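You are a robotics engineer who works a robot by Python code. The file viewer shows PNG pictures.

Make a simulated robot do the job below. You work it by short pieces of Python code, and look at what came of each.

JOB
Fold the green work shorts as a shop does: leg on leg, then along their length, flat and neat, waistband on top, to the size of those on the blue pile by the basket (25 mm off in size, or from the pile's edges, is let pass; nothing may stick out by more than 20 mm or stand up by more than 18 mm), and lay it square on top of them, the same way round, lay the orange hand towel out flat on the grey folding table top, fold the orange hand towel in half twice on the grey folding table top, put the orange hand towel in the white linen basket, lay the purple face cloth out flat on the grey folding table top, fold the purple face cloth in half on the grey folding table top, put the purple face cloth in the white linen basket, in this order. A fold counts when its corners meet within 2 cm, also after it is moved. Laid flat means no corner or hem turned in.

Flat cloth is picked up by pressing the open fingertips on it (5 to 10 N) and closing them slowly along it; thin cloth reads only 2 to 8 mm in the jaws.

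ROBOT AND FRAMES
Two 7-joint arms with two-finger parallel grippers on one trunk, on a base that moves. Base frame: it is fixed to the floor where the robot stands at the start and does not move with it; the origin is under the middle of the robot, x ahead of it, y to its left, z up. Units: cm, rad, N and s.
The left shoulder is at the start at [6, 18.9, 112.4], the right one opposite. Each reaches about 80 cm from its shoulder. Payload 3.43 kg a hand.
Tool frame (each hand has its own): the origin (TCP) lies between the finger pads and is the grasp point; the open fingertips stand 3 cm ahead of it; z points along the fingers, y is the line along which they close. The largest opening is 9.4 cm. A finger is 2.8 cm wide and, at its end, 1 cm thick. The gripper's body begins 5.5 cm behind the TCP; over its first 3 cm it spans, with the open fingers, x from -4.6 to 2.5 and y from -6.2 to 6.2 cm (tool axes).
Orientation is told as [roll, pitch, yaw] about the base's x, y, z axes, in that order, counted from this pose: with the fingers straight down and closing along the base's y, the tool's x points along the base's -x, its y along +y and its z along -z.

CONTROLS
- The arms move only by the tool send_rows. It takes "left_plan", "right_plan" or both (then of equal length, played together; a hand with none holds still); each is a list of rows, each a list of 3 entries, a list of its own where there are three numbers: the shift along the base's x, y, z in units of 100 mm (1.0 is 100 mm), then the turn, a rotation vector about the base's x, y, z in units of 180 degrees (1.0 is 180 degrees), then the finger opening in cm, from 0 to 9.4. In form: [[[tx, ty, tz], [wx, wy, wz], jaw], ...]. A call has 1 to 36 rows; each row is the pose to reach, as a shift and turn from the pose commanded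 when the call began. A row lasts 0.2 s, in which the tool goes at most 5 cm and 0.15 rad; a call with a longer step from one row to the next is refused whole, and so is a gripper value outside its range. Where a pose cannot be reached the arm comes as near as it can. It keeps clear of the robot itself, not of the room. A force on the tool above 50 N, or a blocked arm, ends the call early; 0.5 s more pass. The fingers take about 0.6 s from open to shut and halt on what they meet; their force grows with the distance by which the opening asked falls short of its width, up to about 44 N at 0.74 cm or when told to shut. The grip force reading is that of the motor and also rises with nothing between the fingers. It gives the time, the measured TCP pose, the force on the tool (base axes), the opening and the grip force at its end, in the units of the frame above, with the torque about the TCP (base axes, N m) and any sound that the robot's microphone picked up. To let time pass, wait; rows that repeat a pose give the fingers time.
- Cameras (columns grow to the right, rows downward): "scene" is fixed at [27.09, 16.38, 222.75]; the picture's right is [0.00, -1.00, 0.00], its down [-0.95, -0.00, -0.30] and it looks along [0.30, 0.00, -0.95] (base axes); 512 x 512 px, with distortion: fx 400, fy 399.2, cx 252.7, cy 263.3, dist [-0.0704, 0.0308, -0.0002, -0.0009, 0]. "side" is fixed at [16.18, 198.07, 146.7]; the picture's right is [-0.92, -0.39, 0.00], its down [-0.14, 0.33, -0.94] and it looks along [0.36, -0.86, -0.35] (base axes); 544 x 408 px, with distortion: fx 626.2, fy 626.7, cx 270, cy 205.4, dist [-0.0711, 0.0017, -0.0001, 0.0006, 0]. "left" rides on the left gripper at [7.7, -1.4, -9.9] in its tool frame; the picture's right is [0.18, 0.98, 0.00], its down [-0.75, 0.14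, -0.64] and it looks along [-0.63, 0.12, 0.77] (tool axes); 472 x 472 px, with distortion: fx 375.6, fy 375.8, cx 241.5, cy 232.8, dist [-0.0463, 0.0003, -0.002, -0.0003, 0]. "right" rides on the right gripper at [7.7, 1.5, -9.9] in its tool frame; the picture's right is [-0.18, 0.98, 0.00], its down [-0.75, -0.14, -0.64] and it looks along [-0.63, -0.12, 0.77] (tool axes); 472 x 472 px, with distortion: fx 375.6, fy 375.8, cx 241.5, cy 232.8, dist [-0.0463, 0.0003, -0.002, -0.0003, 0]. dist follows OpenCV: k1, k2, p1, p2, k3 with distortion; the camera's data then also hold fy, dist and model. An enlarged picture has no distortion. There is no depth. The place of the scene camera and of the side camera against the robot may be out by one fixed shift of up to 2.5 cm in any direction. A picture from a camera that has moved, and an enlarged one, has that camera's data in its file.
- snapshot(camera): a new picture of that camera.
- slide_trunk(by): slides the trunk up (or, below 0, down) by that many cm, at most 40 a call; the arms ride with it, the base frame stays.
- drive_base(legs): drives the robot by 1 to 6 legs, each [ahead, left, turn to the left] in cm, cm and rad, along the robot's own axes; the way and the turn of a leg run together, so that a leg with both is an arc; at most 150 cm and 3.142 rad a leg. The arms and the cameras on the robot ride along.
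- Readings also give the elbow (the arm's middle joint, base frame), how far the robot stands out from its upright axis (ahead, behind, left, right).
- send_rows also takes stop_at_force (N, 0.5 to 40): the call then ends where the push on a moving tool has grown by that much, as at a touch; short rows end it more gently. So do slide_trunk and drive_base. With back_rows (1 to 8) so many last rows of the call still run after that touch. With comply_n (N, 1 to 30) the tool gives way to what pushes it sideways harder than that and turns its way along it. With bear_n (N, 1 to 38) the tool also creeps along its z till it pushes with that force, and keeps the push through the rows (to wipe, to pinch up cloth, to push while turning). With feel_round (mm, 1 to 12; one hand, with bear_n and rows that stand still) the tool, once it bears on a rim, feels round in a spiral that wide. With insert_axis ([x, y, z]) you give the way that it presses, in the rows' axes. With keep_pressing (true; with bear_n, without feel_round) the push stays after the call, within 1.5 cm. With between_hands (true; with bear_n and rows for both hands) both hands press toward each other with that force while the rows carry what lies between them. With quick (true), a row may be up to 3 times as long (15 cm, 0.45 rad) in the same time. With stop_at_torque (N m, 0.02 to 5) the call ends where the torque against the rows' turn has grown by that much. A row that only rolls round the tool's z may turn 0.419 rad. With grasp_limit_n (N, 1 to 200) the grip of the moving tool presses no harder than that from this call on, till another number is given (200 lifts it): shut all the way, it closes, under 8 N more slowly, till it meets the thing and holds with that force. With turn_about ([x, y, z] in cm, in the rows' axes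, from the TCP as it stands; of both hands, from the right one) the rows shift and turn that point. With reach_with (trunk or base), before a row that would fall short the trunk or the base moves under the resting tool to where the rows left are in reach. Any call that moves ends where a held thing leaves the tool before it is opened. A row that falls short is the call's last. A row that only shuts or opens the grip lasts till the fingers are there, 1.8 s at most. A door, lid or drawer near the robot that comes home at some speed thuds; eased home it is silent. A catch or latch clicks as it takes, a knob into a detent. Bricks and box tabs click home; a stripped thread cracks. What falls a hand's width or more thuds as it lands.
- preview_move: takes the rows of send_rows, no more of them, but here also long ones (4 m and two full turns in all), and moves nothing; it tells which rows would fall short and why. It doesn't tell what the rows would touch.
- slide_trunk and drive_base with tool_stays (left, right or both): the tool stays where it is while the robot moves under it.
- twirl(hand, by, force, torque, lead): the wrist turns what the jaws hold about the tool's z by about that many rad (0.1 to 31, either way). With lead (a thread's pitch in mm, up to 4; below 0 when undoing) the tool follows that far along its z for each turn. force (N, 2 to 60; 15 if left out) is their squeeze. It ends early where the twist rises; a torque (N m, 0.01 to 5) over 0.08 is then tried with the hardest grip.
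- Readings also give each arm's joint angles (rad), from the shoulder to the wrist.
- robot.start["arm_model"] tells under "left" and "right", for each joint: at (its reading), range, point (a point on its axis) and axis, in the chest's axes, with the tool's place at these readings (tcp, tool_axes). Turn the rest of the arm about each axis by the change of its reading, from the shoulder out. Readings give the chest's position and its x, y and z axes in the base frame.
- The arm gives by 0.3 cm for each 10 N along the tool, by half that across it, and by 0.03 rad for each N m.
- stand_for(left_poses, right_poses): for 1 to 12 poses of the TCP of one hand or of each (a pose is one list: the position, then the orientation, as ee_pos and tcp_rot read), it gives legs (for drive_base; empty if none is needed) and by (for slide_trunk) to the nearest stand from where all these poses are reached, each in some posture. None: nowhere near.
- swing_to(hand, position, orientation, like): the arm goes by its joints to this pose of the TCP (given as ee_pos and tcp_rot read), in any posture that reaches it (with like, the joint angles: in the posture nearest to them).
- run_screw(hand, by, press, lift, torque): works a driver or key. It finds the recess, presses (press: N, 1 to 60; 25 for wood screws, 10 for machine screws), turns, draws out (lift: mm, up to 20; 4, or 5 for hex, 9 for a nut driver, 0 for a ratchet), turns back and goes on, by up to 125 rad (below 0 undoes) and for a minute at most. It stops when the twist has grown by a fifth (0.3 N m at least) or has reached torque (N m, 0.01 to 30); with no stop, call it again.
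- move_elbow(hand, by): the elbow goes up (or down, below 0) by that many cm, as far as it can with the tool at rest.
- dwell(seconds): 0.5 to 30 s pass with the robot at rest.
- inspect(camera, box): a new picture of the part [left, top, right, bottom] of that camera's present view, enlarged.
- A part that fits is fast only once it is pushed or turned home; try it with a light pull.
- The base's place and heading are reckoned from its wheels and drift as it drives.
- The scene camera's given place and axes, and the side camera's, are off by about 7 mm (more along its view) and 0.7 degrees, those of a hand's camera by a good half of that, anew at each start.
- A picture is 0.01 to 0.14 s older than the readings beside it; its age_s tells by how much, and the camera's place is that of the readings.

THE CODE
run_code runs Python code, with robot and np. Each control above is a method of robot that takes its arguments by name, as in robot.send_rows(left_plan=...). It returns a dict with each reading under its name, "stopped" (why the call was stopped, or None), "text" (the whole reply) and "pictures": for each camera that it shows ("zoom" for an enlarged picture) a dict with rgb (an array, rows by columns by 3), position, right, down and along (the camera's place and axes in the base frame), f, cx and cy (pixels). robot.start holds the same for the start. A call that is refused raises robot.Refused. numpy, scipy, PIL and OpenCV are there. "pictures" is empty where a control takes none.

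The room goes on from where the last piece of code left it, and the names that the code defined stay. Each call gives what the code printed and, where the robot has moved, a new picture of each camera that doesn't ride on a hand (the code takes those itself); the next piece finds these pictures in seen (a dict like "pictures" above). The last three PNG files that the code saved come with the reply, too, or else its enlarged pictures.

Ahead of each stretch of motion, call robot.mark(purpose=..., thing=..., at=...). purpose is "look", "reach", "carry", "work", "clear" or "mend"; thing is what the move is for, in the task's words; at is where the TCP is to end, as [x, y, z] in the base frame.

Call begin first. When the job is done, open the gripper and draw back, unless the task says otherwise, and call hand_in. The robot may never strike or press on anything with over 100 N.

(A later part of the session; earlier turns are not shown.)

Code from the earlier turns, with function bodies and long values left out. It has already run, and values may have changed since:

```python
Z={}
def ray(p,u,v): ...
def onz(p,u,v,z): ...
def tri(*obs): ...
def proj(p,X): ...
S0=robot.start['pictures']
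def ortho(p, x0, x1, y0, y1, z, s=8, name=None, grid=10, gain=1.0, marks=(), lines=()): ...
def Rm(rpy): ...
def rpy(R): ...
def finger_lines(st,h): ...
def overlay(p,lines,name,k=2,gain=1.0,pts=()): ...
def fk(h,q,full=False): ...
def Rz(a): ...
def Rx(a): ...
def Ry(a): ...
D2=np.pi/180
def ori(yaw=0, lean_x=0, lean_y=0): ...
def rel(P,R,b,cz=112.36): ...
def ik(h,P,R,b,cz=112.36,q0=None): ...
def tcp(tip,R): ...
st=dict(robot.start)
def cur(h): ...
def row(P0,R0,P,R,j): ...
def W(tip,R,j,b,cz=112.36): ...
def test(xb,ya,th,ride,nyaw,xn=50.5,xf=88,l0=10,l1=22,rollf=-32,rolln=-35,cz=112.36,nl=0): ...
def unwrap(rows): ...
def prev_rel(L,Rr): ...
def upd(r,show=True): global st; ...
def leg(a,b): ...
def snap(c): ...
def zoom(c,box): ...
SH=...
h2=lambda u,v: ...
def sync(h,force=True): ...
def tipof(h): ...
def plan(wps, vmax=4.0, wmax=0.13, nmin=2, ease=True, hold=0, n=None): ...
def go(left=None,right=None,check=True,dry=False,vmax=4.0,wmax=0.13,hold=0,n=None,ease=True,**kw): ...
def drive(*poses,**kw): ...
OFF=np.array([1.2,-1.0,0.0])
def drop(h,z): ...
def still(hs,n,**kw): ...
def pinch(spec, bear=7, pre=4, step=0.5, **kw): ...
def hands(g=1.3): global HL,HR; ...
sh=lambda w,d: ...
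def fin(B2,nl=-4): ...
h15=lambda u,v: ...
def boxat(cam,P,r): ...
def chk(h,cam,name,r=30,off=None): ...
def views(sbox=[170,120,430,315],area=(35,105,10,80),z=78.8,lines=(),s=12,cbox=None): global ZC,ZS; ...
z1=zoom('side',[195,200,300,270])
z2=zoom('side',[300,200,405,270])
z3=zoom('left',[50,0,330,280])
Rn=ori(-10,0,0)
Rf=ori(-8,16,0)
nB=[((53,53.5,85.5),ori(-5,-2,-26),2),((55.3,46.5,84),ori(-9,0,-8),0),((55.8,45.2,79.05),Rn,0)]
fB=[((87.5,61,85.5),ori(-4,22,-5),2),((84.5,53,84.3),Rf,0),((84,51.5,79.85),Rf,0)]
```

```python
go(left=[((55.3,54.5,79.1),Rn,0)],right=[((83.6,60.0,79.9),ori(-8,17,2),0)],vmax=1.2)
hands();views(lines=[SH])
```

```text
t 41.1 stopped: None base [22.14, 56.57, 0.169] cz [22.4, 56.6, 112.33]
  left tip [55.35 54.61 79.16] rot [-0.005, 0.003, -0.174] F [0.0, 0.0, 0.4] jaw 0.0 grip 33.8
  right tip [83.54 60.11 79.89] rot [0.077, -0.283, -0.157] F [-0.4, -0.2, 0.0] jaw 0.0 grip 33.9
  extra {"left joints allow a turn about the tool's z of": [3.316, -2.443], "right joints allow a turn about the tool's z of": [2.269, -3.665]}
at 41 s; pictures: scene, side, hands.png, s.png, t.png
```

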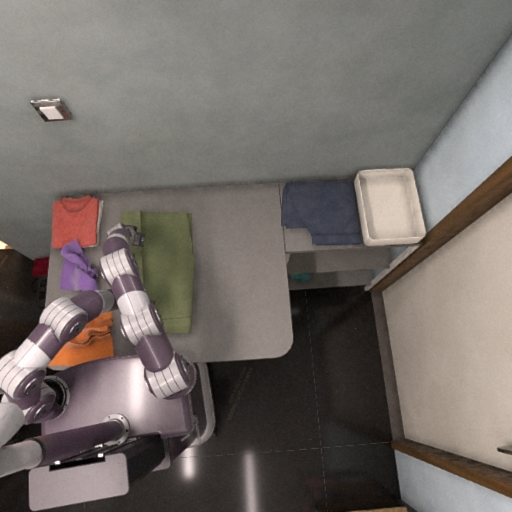

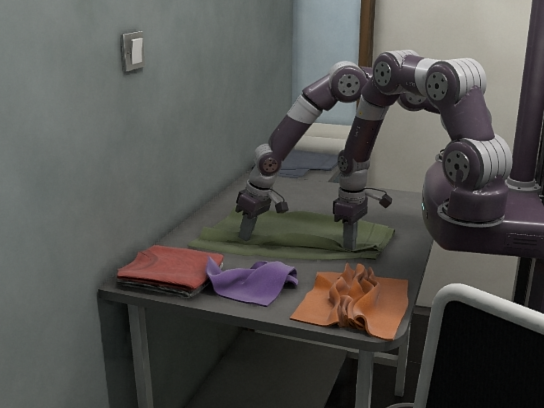

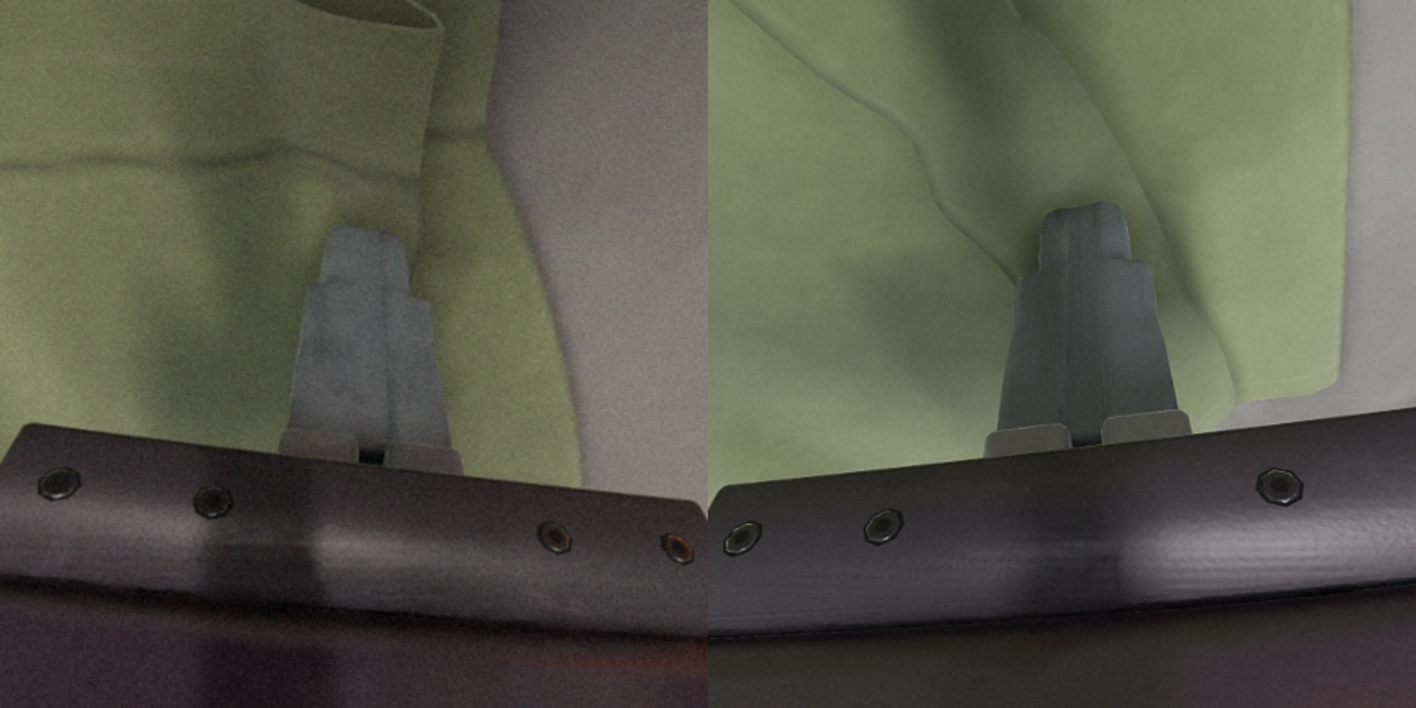

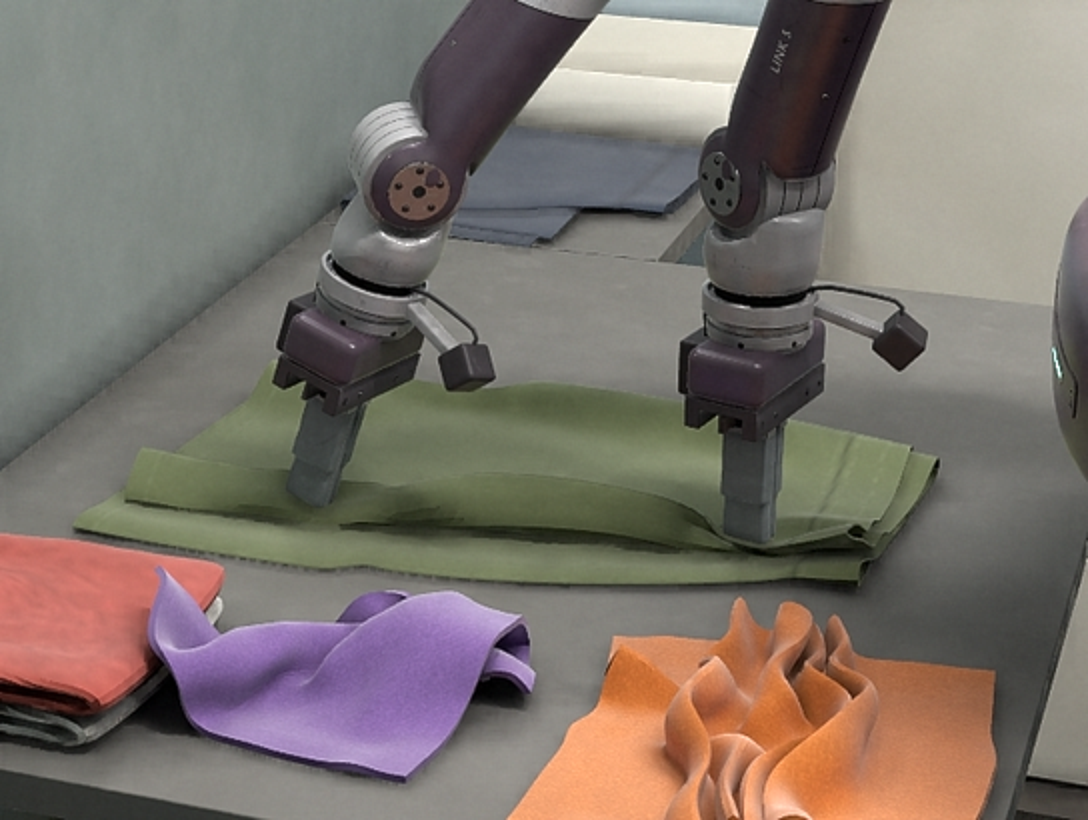

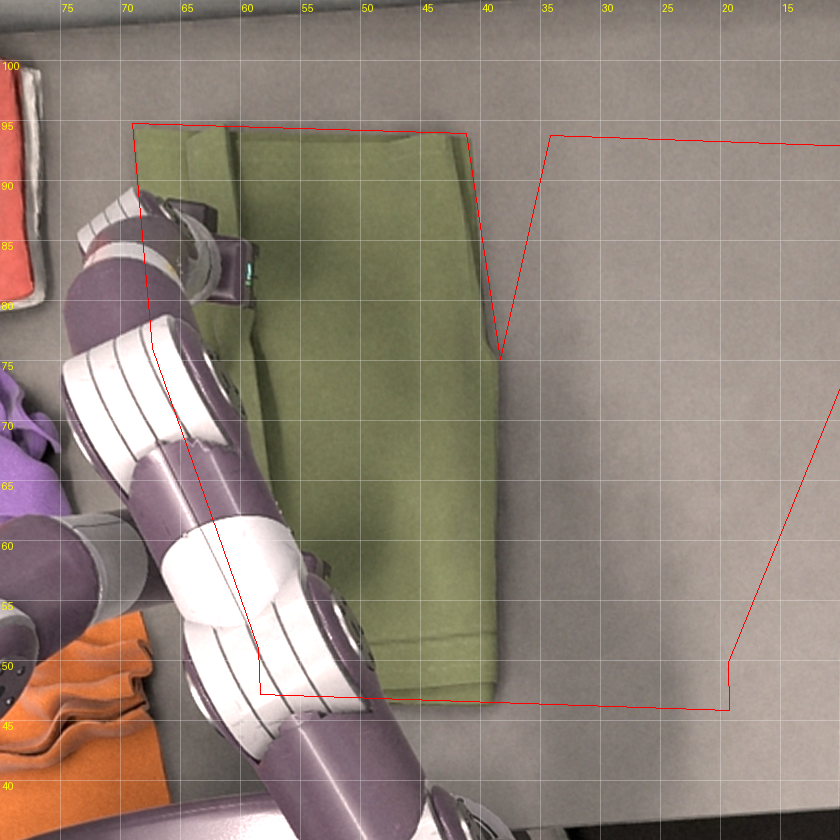

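```python
go(left=[((55.1,57.5,79.05),Rn,0),((55.0,60.5,79.0),Rn,0),((55,62.5,80.0),Rn,0)],right=[((83.5,60.0,82),ori(-8,17,2),0),((82.5,57.5,84),ori(-8,15,2),0),((81,54.5,83.5),ori(-8,13,2),0)],vmax=1.2)
hands();views(lines=[SH])
```

```text
t 43.6 stopped: None base [22.14, 56.57, 0.169] cz [22.39, 56.59, 112.34]
  left tip [54.97 62.6  79.99] rot [0.0, -0.001, -0.174] F [0.2, 0.2, 0.1] jaw 0.0 grip 34.2
  right tip [80.97 54.57 83.57] rot [0.067, -0.218, -0.15] F [-0.2, 0.1, -0.6] jaw 0.0 grip 33.5
  extra {"left joints allow a turn about the tool's z of": [3.142, -2.618], "right joints allow a turn about the tool's z of": [2.443, -3.491]}
at 44 s; pictures: scene, side, hands.png, s.png, t.png
```

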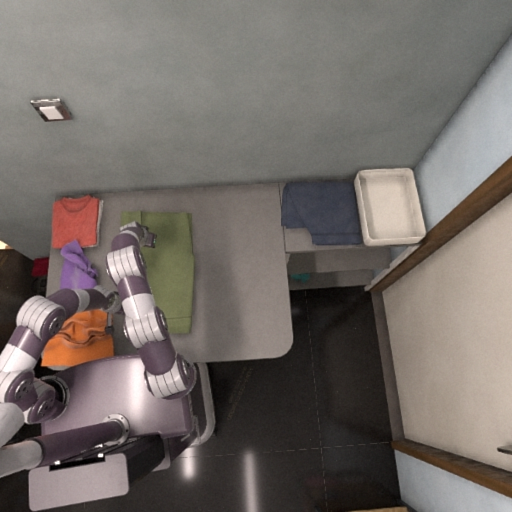

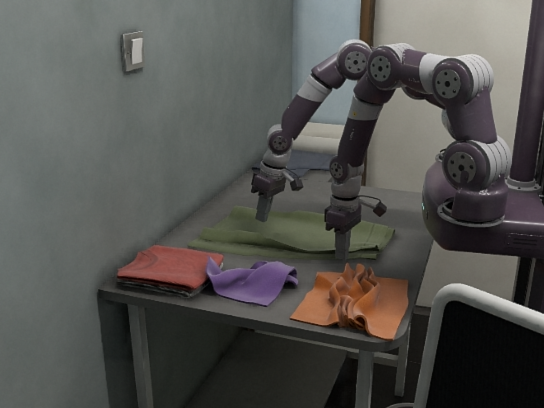

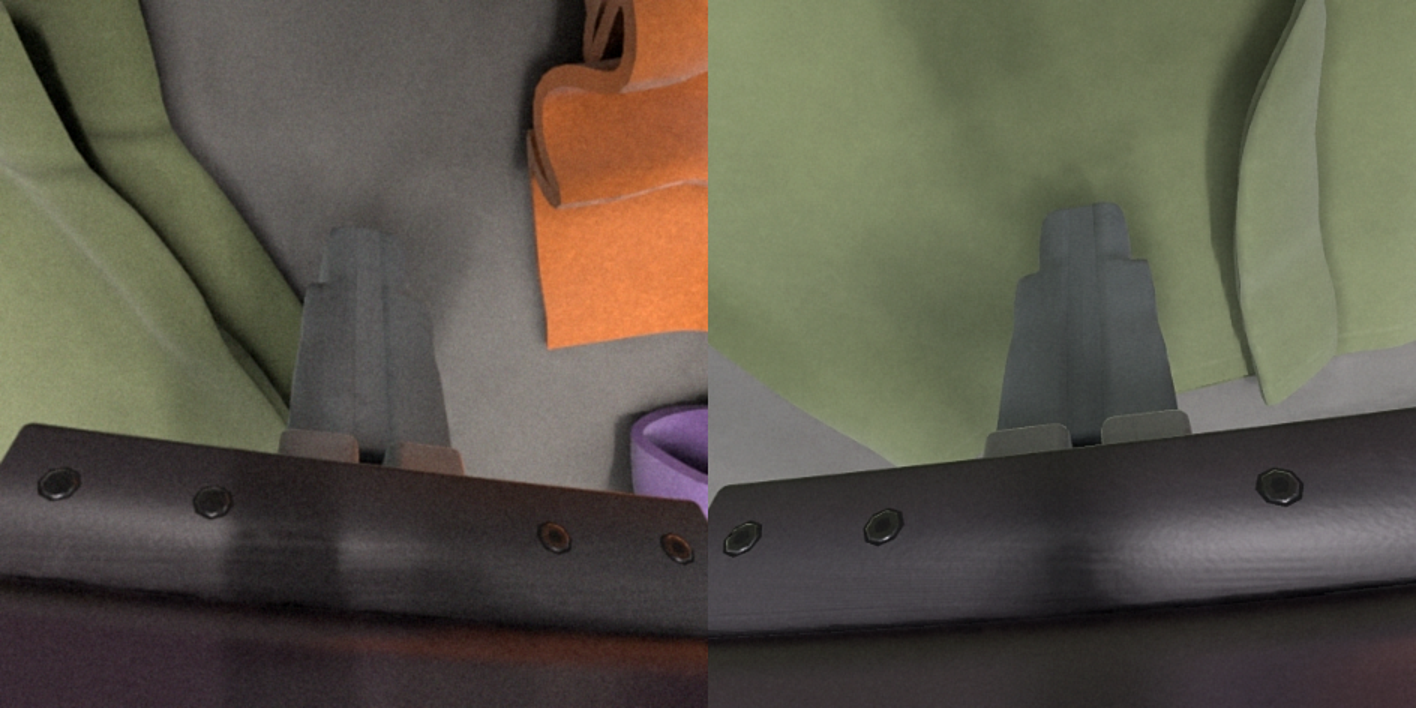

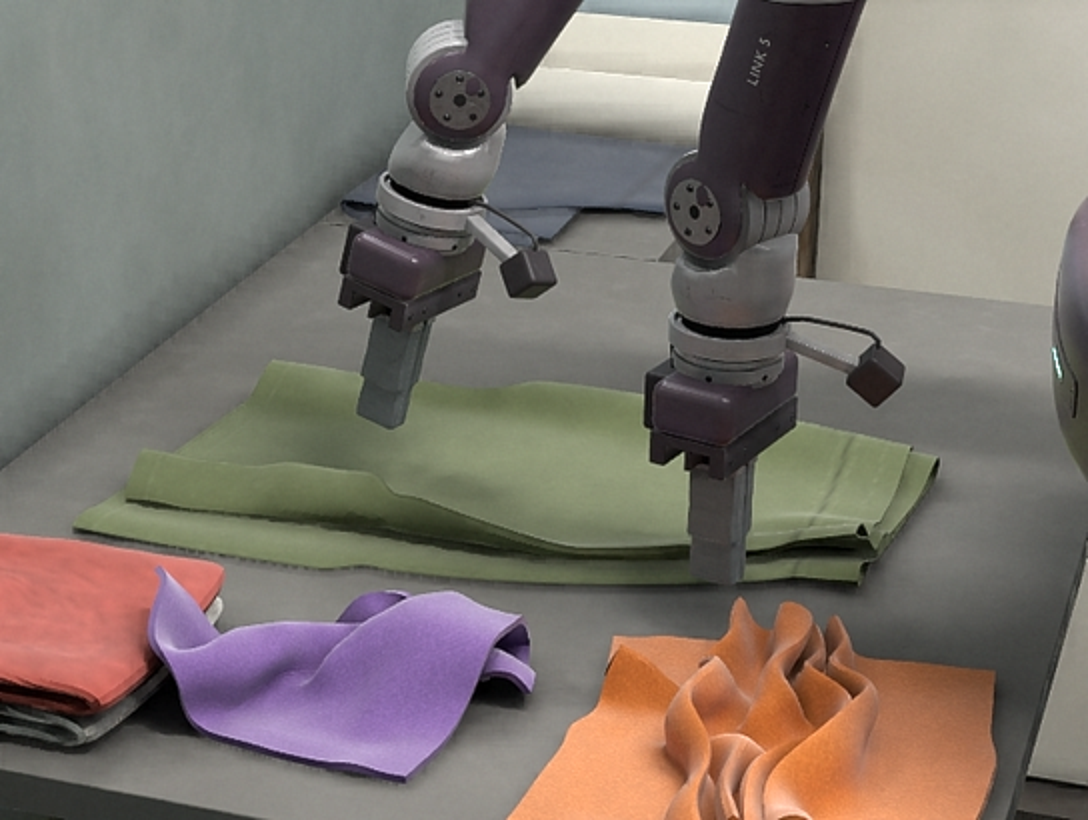

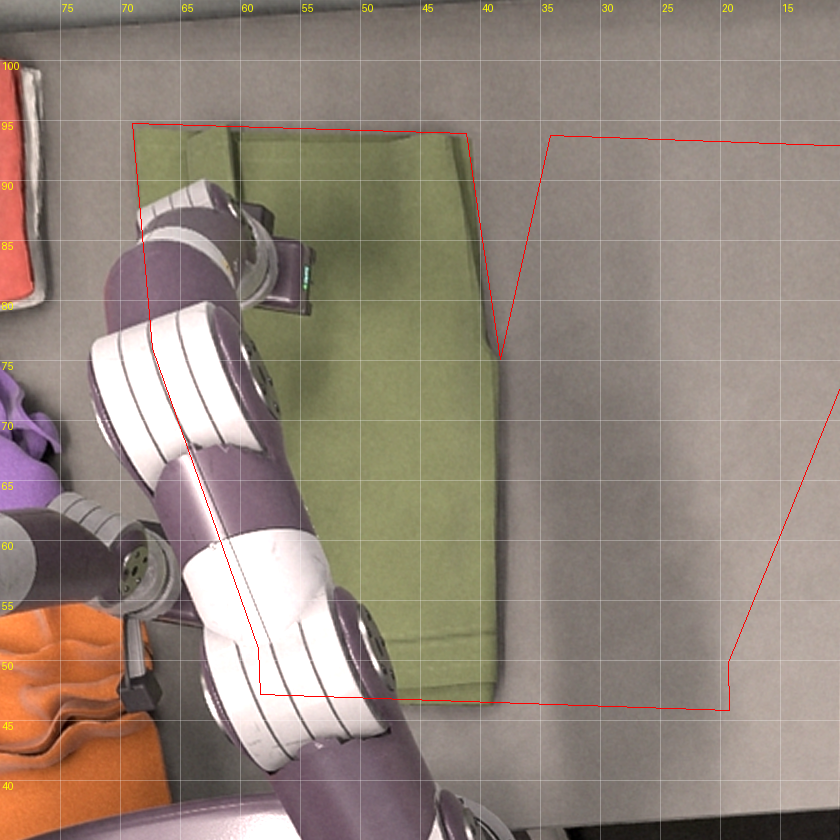

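```python
Rf=ori(-8,14,3)
go(left=[((53.5,63,84),Rn,0),((52,63,87),Rn,0),((51.5,62,88),Rn,0),((51.5,61,88),Rn,0),((51.5,60,88),Rn,0)],
   right=[((79,56.3,79.8),Rf,0),((80.5,61.0,79.7),Rf,0),((86,64.3,79.75),ori(-8,19,4),0),((92,66.8,79.85),ori(-8,25,6),0),((93,70.0,81.5),ori(-8,27,8),0)],vmax=1.5)
hands();views(lines=[SH])
```

```text
t 49.0 stopped: None base [22.14, 56.57, 0.169] cz [22.39, 56.65, 112.35]
  left tip [51.5  60.09 88.08] rot [0.002, -0.001, -0.174] F [0.0, 0.1, 0.1] jaw 0.0 grip 34.4
  right tip [92.93 69.98 81.53] rot [0.216, -0.438, -0.216] F [-0.5, 0.3, -0.8] jaw 0.0 grip 34.5
  extra {"left joints allow a turn about the tool's z of": [3.316, -2.618], "right joints allow a turn about the tool's z of": [2.094, -3.665]}
at 49 s; pictures: scene, side, hands.png, s.png, t.png
```

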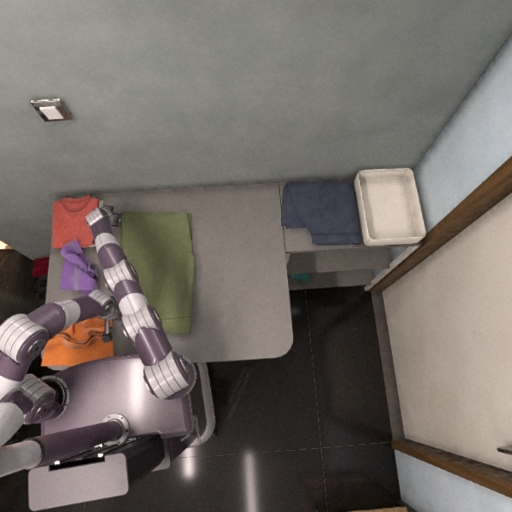

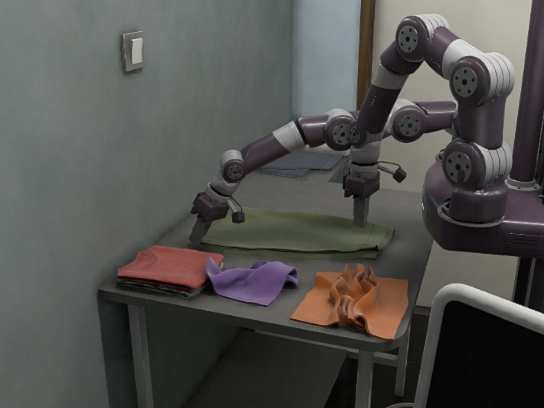

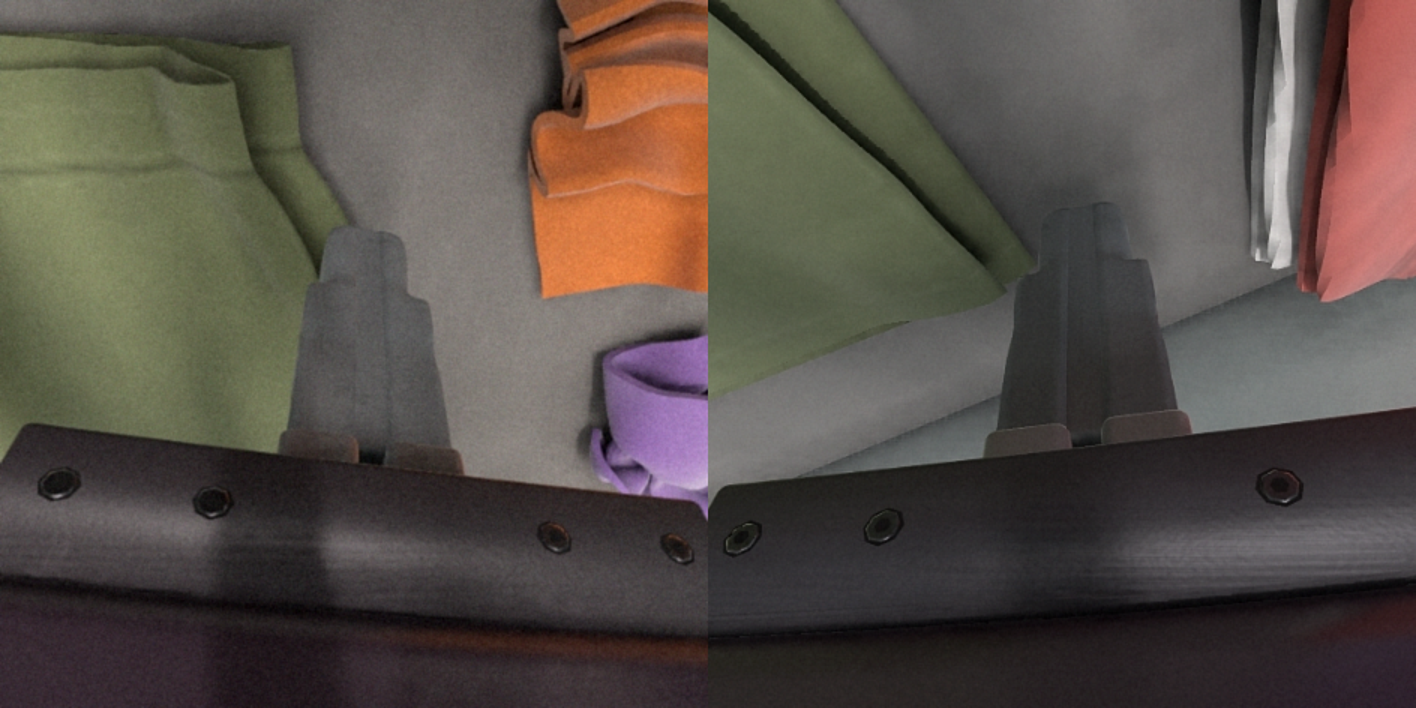

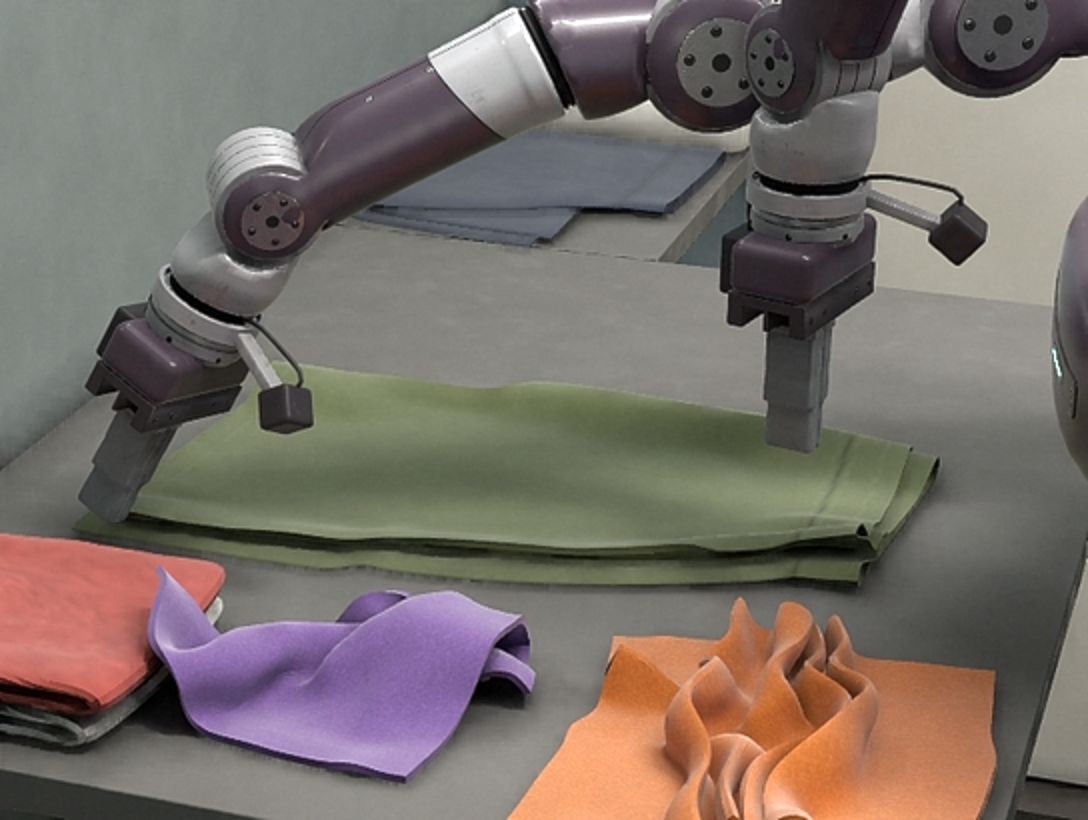

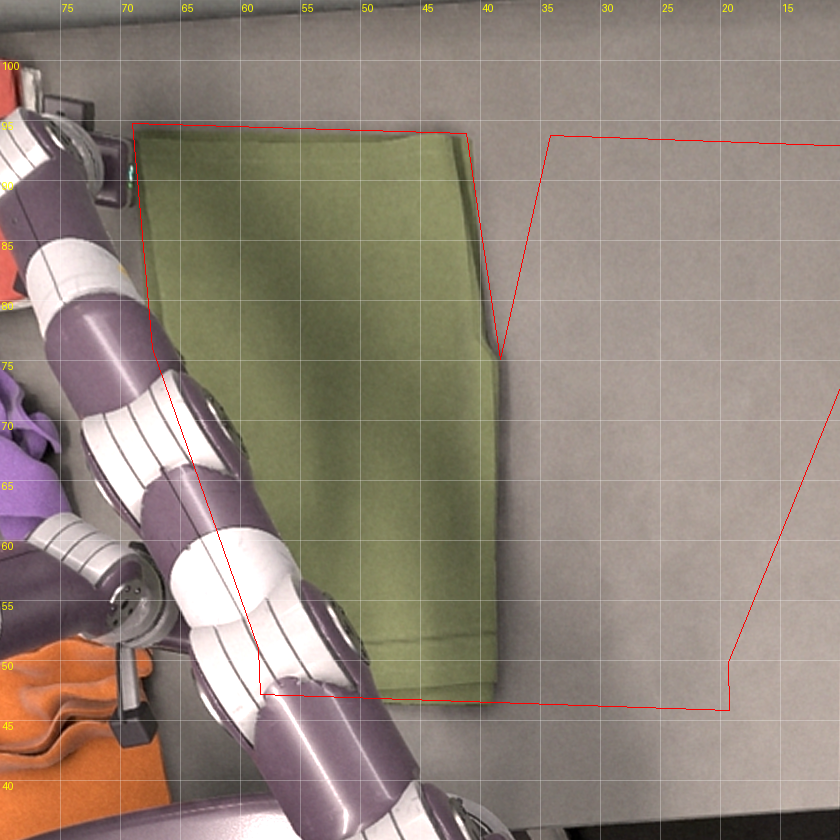

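```python
Z['gap']=zoom('scene',[262,262,512,512]);overlay(Z['gap'],[[(x,y,0) for x in range(-20,90,5)] for y in(-40,-50,-60)]+[[(x,y,0) for y in range(-60,10,5)] for x in(0,20,40,60,80)],'a.png',gain=1.6)
Z['bk']=zoom('scene',[340,160,440,260]);overlay(Z['bk'],[],'b.png')
Z['bs']=zoom('scene',[60,330,240,510]);overlay(Z['bs'],[],'c.png',gain=2.2)
for y in(-44,-48,-52,-56):
    o,d=ray(S0['scene'],498,449);print('handle',(o+d*(y-o[1])/d[1]).round(1))
```

```text
handle [ 12.4 -44.  118.4]
handle [ 11.4 -48.  111.5]
handle [ 10.4 -52.  104.6]
handle [  9.5 -56.   97.7]
at 49 s; pictures: a.png, b.png, c.png
```

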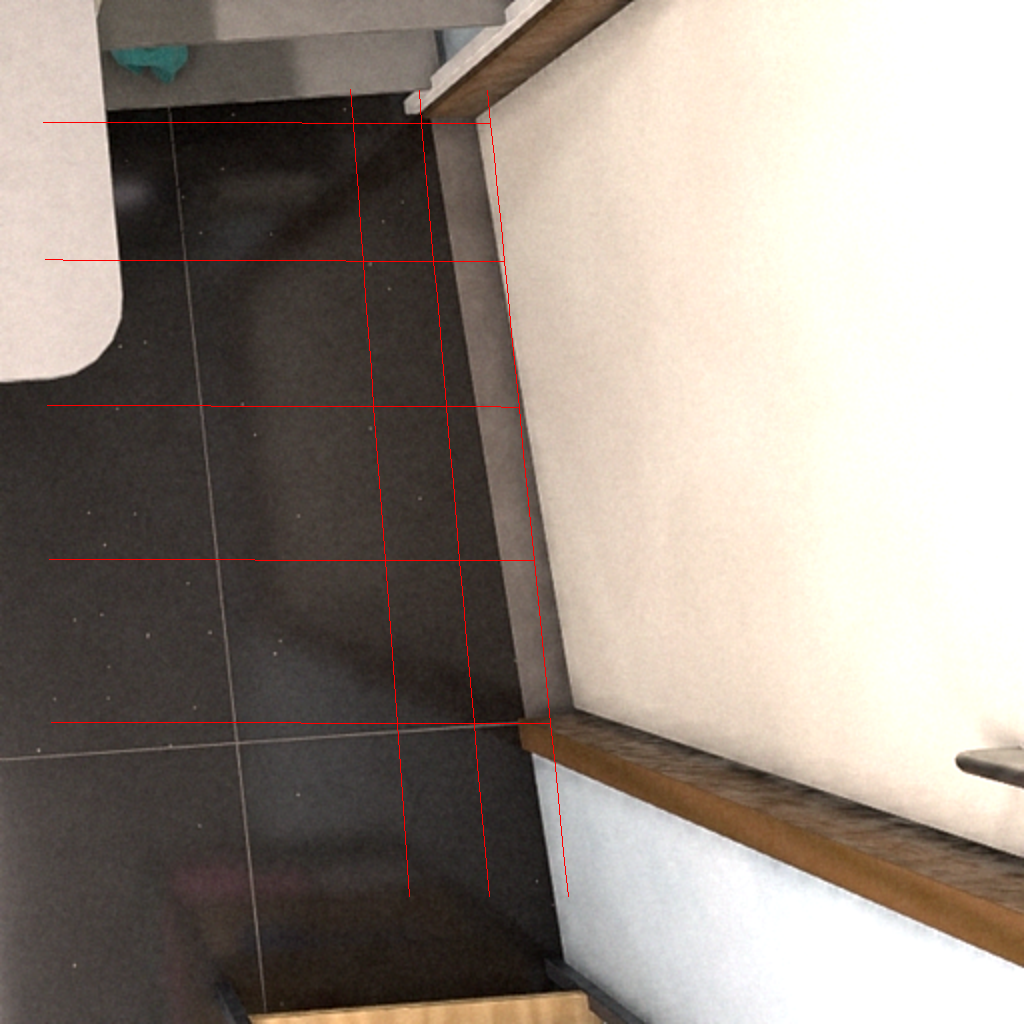

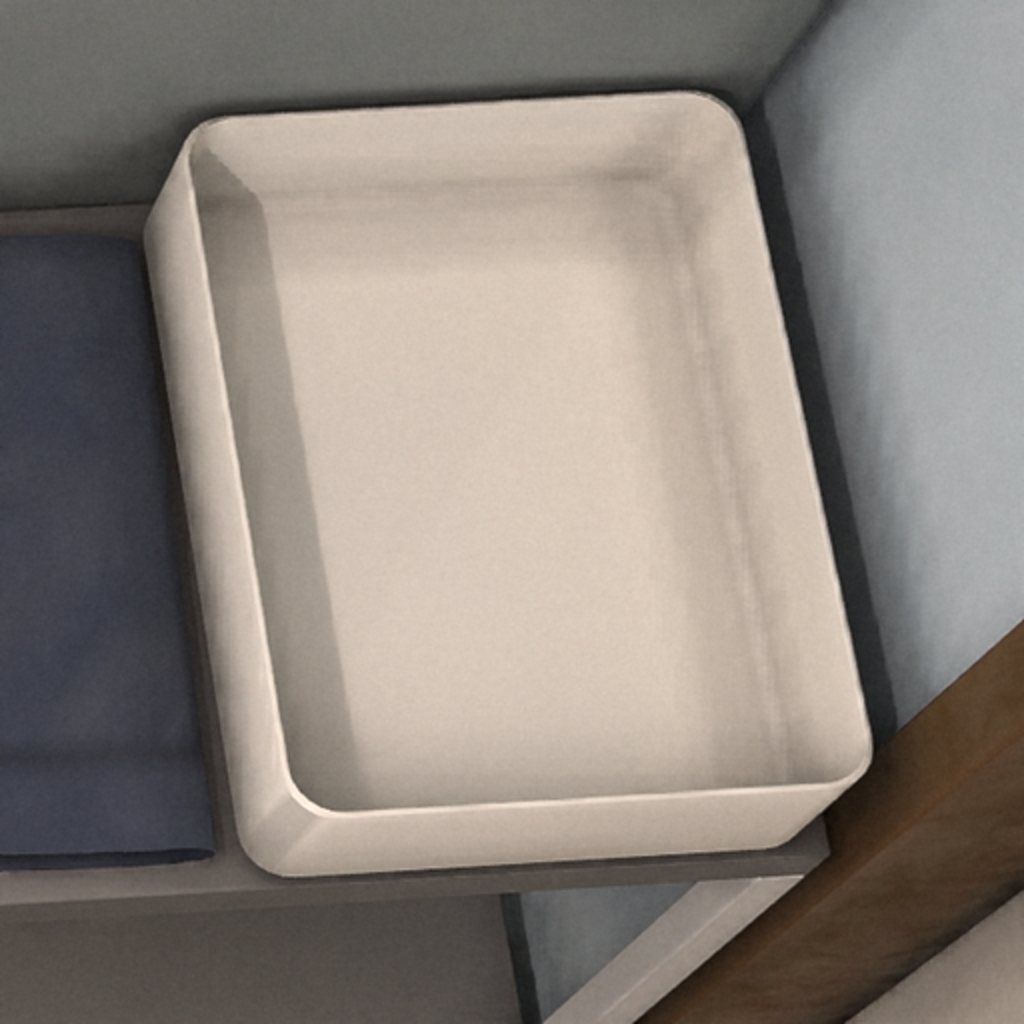

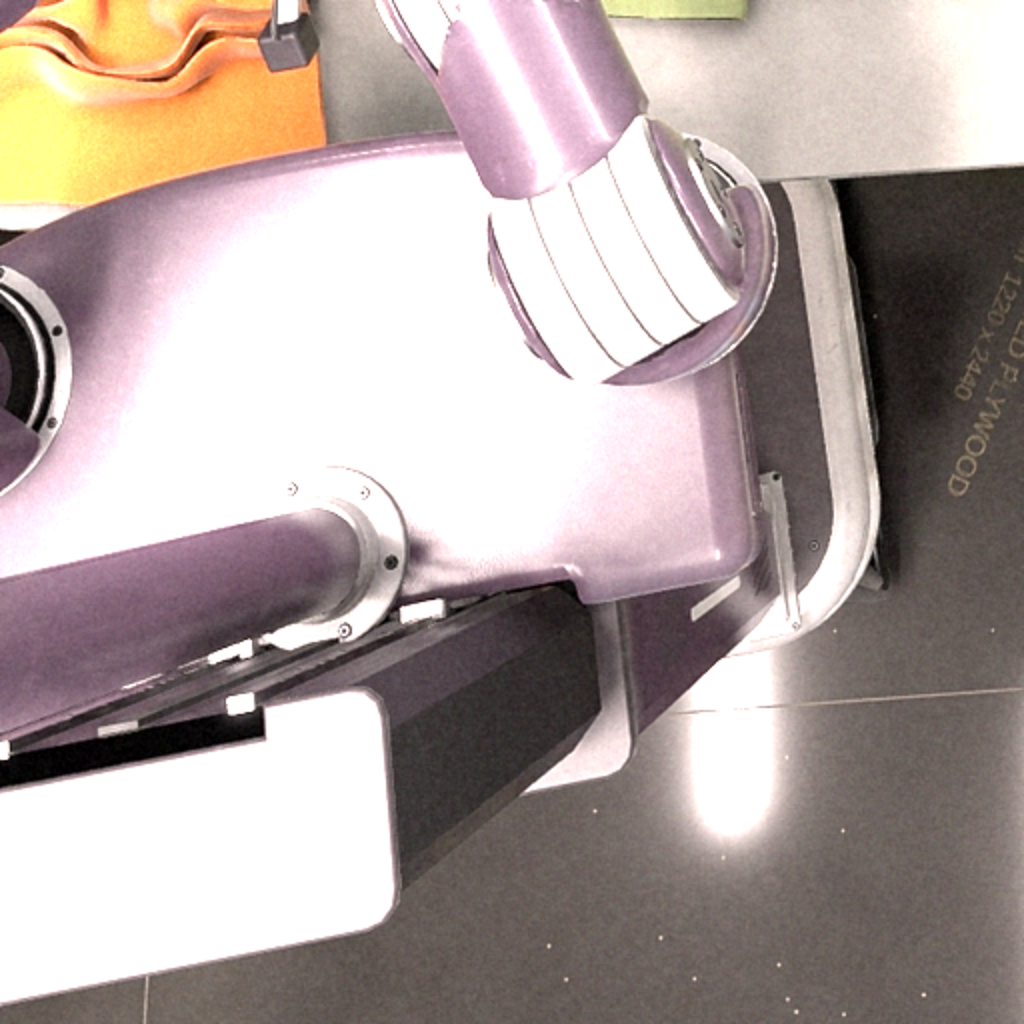

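```python
bb=np.array(st['robot x, y, heading'])
for z in(0,10,20,30):
    for q in((872,420),(885,585)):
        P=onz(Z['bs'],*h2(*q),z)+OFF;print(z,(Rz(-bb[2])@(P-[bb[0],bb[1],0])).round(1),end=' ')
    print()
PS=Z['pile_side']
print('rim near-left',tri((Z['bk'],*h2(302,800)),(PS,416,116)))
print('rim far-left',tri((Z['bk'],*h2(197,128)),(PS,143,93)))
print('rim near-right',tri((Z['bk'],*h2(862,773)),(PS,461,67)))
print('rim far-right',tri((Z['bk'],*h2(728,102)),(PS,203,46)))
print('bottom near-left',tri((Z['bk'],*h2(255,865)),(PS,415,180)))
print('pile fold R',tri((Z['pile_sc'],400,89),(PS,146,151)),'L',tri((Z['pile_sc'],64,96),(PS,44,222)))
for q in [(20,93),(400,70)]: print('wall foot',onz(Z['pile_sc'],*q,78.3).round(1))
for cz in (120,125,130,136):
  for xb in (36,42,47):
    b=(xb,-26,3*D2)
    L=[W((82,-1.5,108),ori(-88,20),0,b,cz),W((95,-1.5,92),ori(-88,25),0,b,cz),W((106,-1.5,81),ori(-88,28),0,b,cz)]
    Rr=[W((82.5,-21.5,108),ori(92,20),0,b,cz),W((95.5,-21.5,92),ori(92,25),0,b,cz),W((106.5,-21.5,81),ori(92,28),0,b,cz)]
    print(cz,xb,[round(ik(h,w[0],w[1],b,cz,q0=[0,.6,.3,1.2,0,.6,-1.5])[1],1) for h,Ws in(('left',L),('right',Rr)) for w in Ws])
```

```text
0 [ -6.  -19.7   0. ] 0 [-20.8 -18.9   0. ] 
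10 [ -5.8 -20.7  10. ] 10 [-19.9 -19.9  10. ] 
20 [ -5.6 -21.7  20. ] 20 [-19. -21.  20.] 
30 [ -5.3 -22.6  30. ] 30 [-18.1 -22.   30. ] 
rim near-left (array([ 79.89, -26.73,  85.88]), [0.46, 0.46])
rim far-left (array([108.11, -25.05,  85.82]), [0.4, 0.4])
rim near-right (array([ 81.02, -47.49,  86.03]), [0.41, 0.41])
rim far-right (array([109.41, -45.85,  86.03]), [0.23, 0.23])
bottom near-left (array([ 79.71, -26.73,  79.37]), [0.48, 0.48])
pile fold R (array([106.94, -24.03,  79.9 ]), [0.01, 0.01]) L (array([106.19,   2.65,  80.01]), [0.03, 0.03])
wall foot [107.4   6.   78.3]
wall foot [109.5 -24.6  78.3]
120 36 [np.float64(0.0), np.float64(0.0), np.float64(0.0), np.float64(0.0), np.float64(0.0), np.float64(0.7)]
120 42 [np.float64(0.0), np.float64(0.0), np.float64(0.0), np.float64(0.0), np.float64(0.0), np.float64(0.0)]
120 47 [np.float64(0.0), np.float64(0.0), np.float64(0.0), np.float64(0.0), np.float64(0.0), np.float64(0.0)]
125 36 [np.float64(0.0), np.float64(0.0), np.float64(0.0), np.float64(0.0), np.float64(0.0), np.float64(2.1)]
125 42 [np.float64(0.0), np.float64(0.0), np.float64(0.0), np.float64(0.0), np.float64(0.0), np.float64(0.0)]
125 47 [np.float64(0.0), np.float64(0.0), np.float64(0.0), np.float64(0.0), np.float64(0.0), np.float64(0.0)]
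130 36 [np.float64(0.0), np.float64(0.0), np.float64(1.6), np.float64(0.0), np.float64(0.0), np.float64(4.0)]
130 42 [np.float64(0.0), np.float64(0.0), np.float64(0.0), np.float64(0.0), np.float64(0.0), np.float64(0.0)]
130 47 [np.float64(0.0), np.float64(0.0), np.float64(0.0), np.float64(0.0), np.float64(0.0), np.float64(0.0)]
136 36 [np.float64(0.0), np.float64(0.0), np.float64(4.4), np.float64(0.0), np.float64(0.0), np.float64(6.7)]
136 42 [np.float64(0.0), np.float64(0.0), np.float64(0.0), np.float64(0.0), np.float64(0.0), np.float64(2.5)]
136 47 [np.float64(0.0), np.float64(0.0), np.float64(0.0), np.float64(0.0), np.float64(0.0), np.float64(0.0)]
at 49 s; pictures: none, as the robot has not moved
```

```python
def shifted(p,off=None):
    q=dict(p);q['position']=np.array(p['position'])+(OFF if off is None else off);return q
OFF=np.array([1.2,-1.1,0.0])
z2=zoom('side',[335,205,405,265]);overlay(z2,[],'b.png',gain=1.7)
z3=zoom('left',[0,0,236,236]);overlay(z3,[],'c.png',gain=1.5)
z1=zoom('scene',[140,230,220,345]);overlay(z1,[],'a.png',gain=1.5)
```

```text
at 49 s; pictures: b.png, c.png, a.png
```

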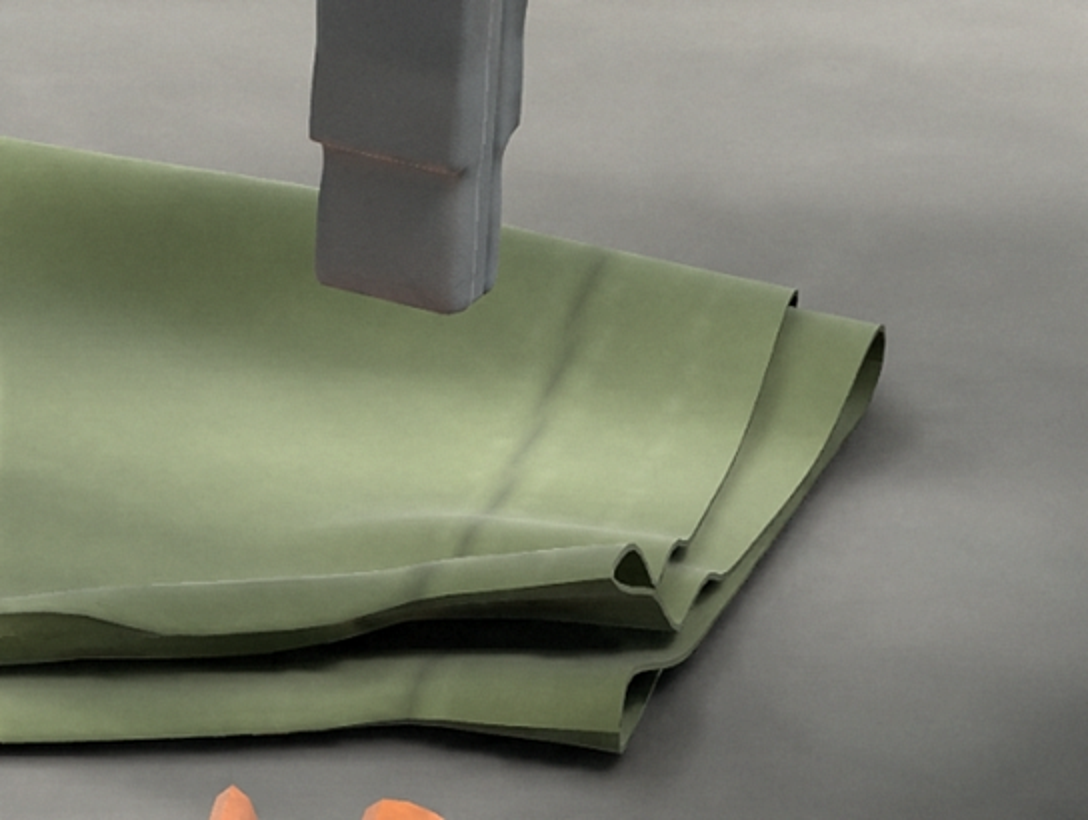

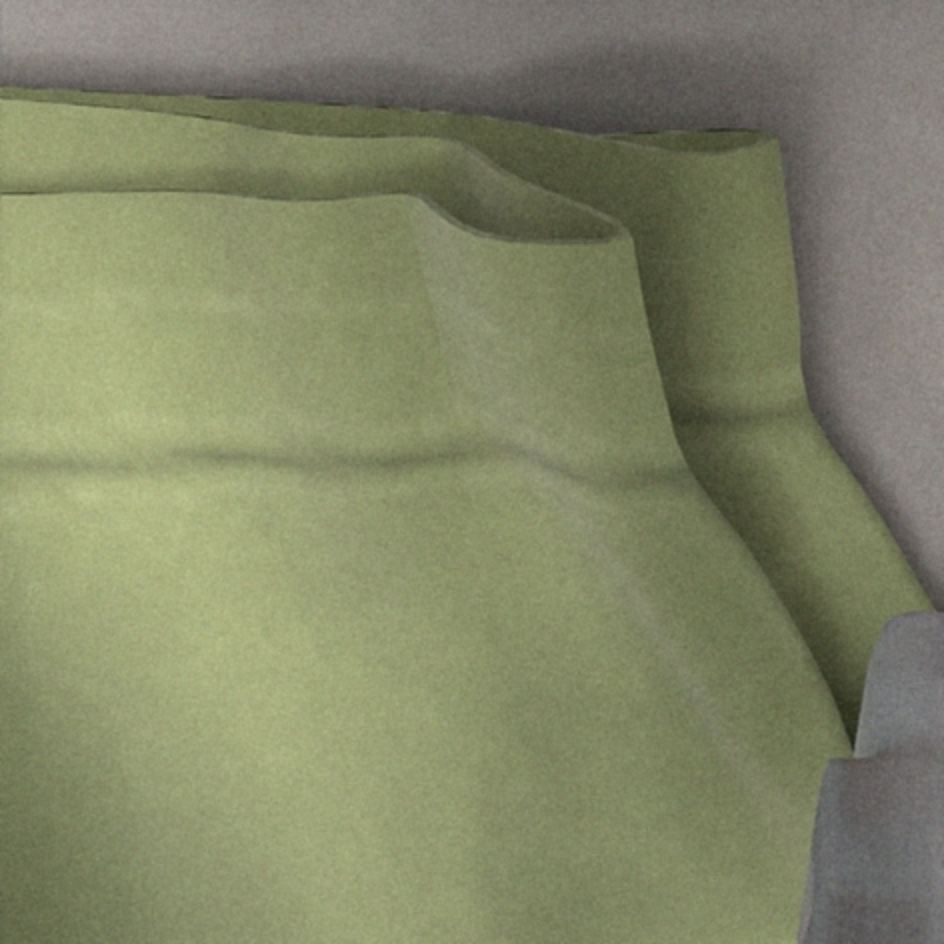

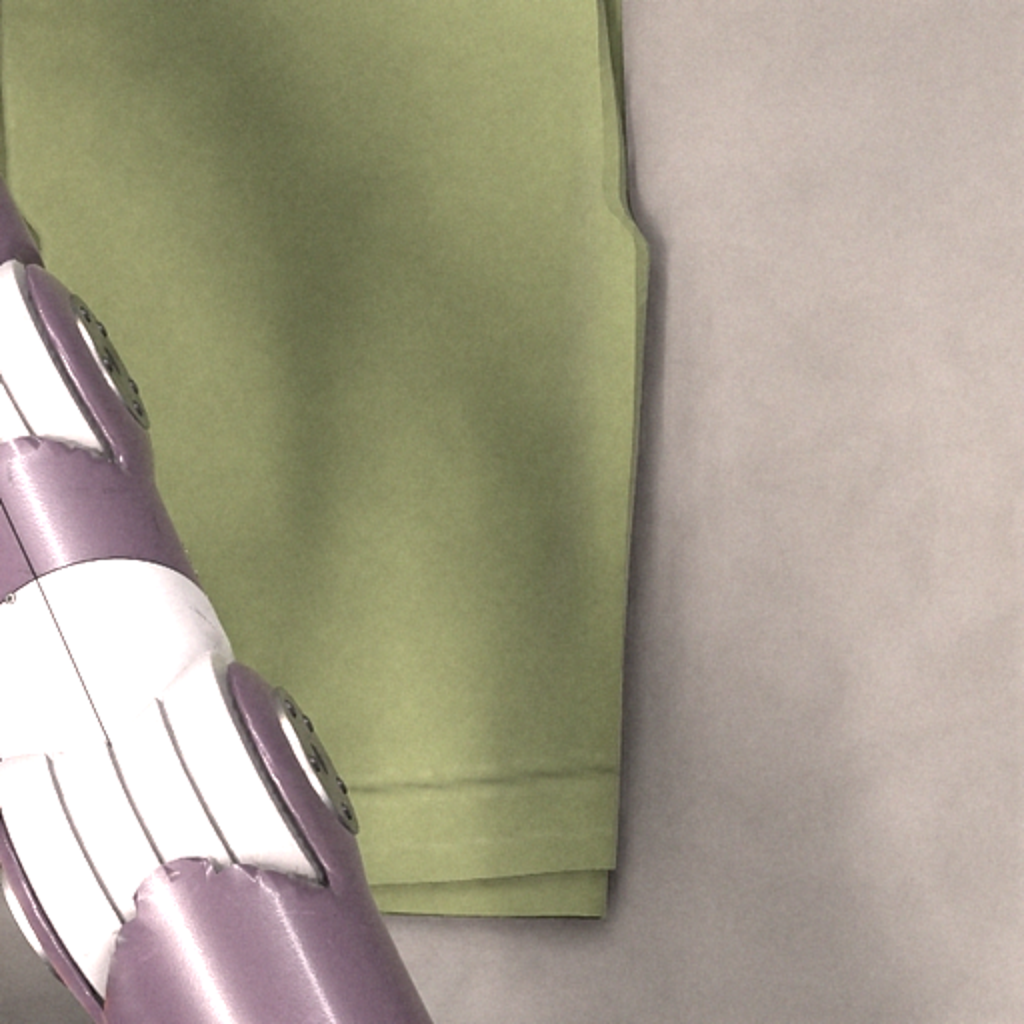

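```python
robot.mark(purpose='reach',thing='green work shorts',at=[75.2,41.6,82])
RL=ori(-91);RR=ori(89)
go(left=[((58,62,89),ori(-40),2),((70,62,87),ori(-78),5),((75.2,61.2,83.3),RL,6)],
   right=[((87,60,88),ori(15,17,4),2),((78,45,87),ori(65,4,0),5),((75.2,41.6,83.6),RR,6)],vmax=4.0)
HL=snap('left');HR=snap('right')
overlay(HL,drop('left',79),'a.png',gain=1.3);overlay(HR,drop('right',79.5),'b.png',gain=1.1)
views(lines=[SH])
```

```text
t 53.5 stopped: None base [22.14, 56.57, 0.169] cz [22.44, 56.59, 112.38]
  left tip [75.23 61.21 83.38] rot [0.0, 0.003, -1.588] F [0.3, 0.0, 0.2] jaw 6.03 grip 0.1
  right tip [75.09 41.6  83.62] rot [0.002, -0.003, 1.552] F [0.3, -0.2, -0.2] jaw 5.98 grip 0.1
  extra {"left joints allow a turn about the tool's z of": [1.571, -4.189], "right joints allow a turn about the tool's z of": [4.363, -1.396]}
at 54 s; pictures: scene, side, b.png, s.png, t.png
```

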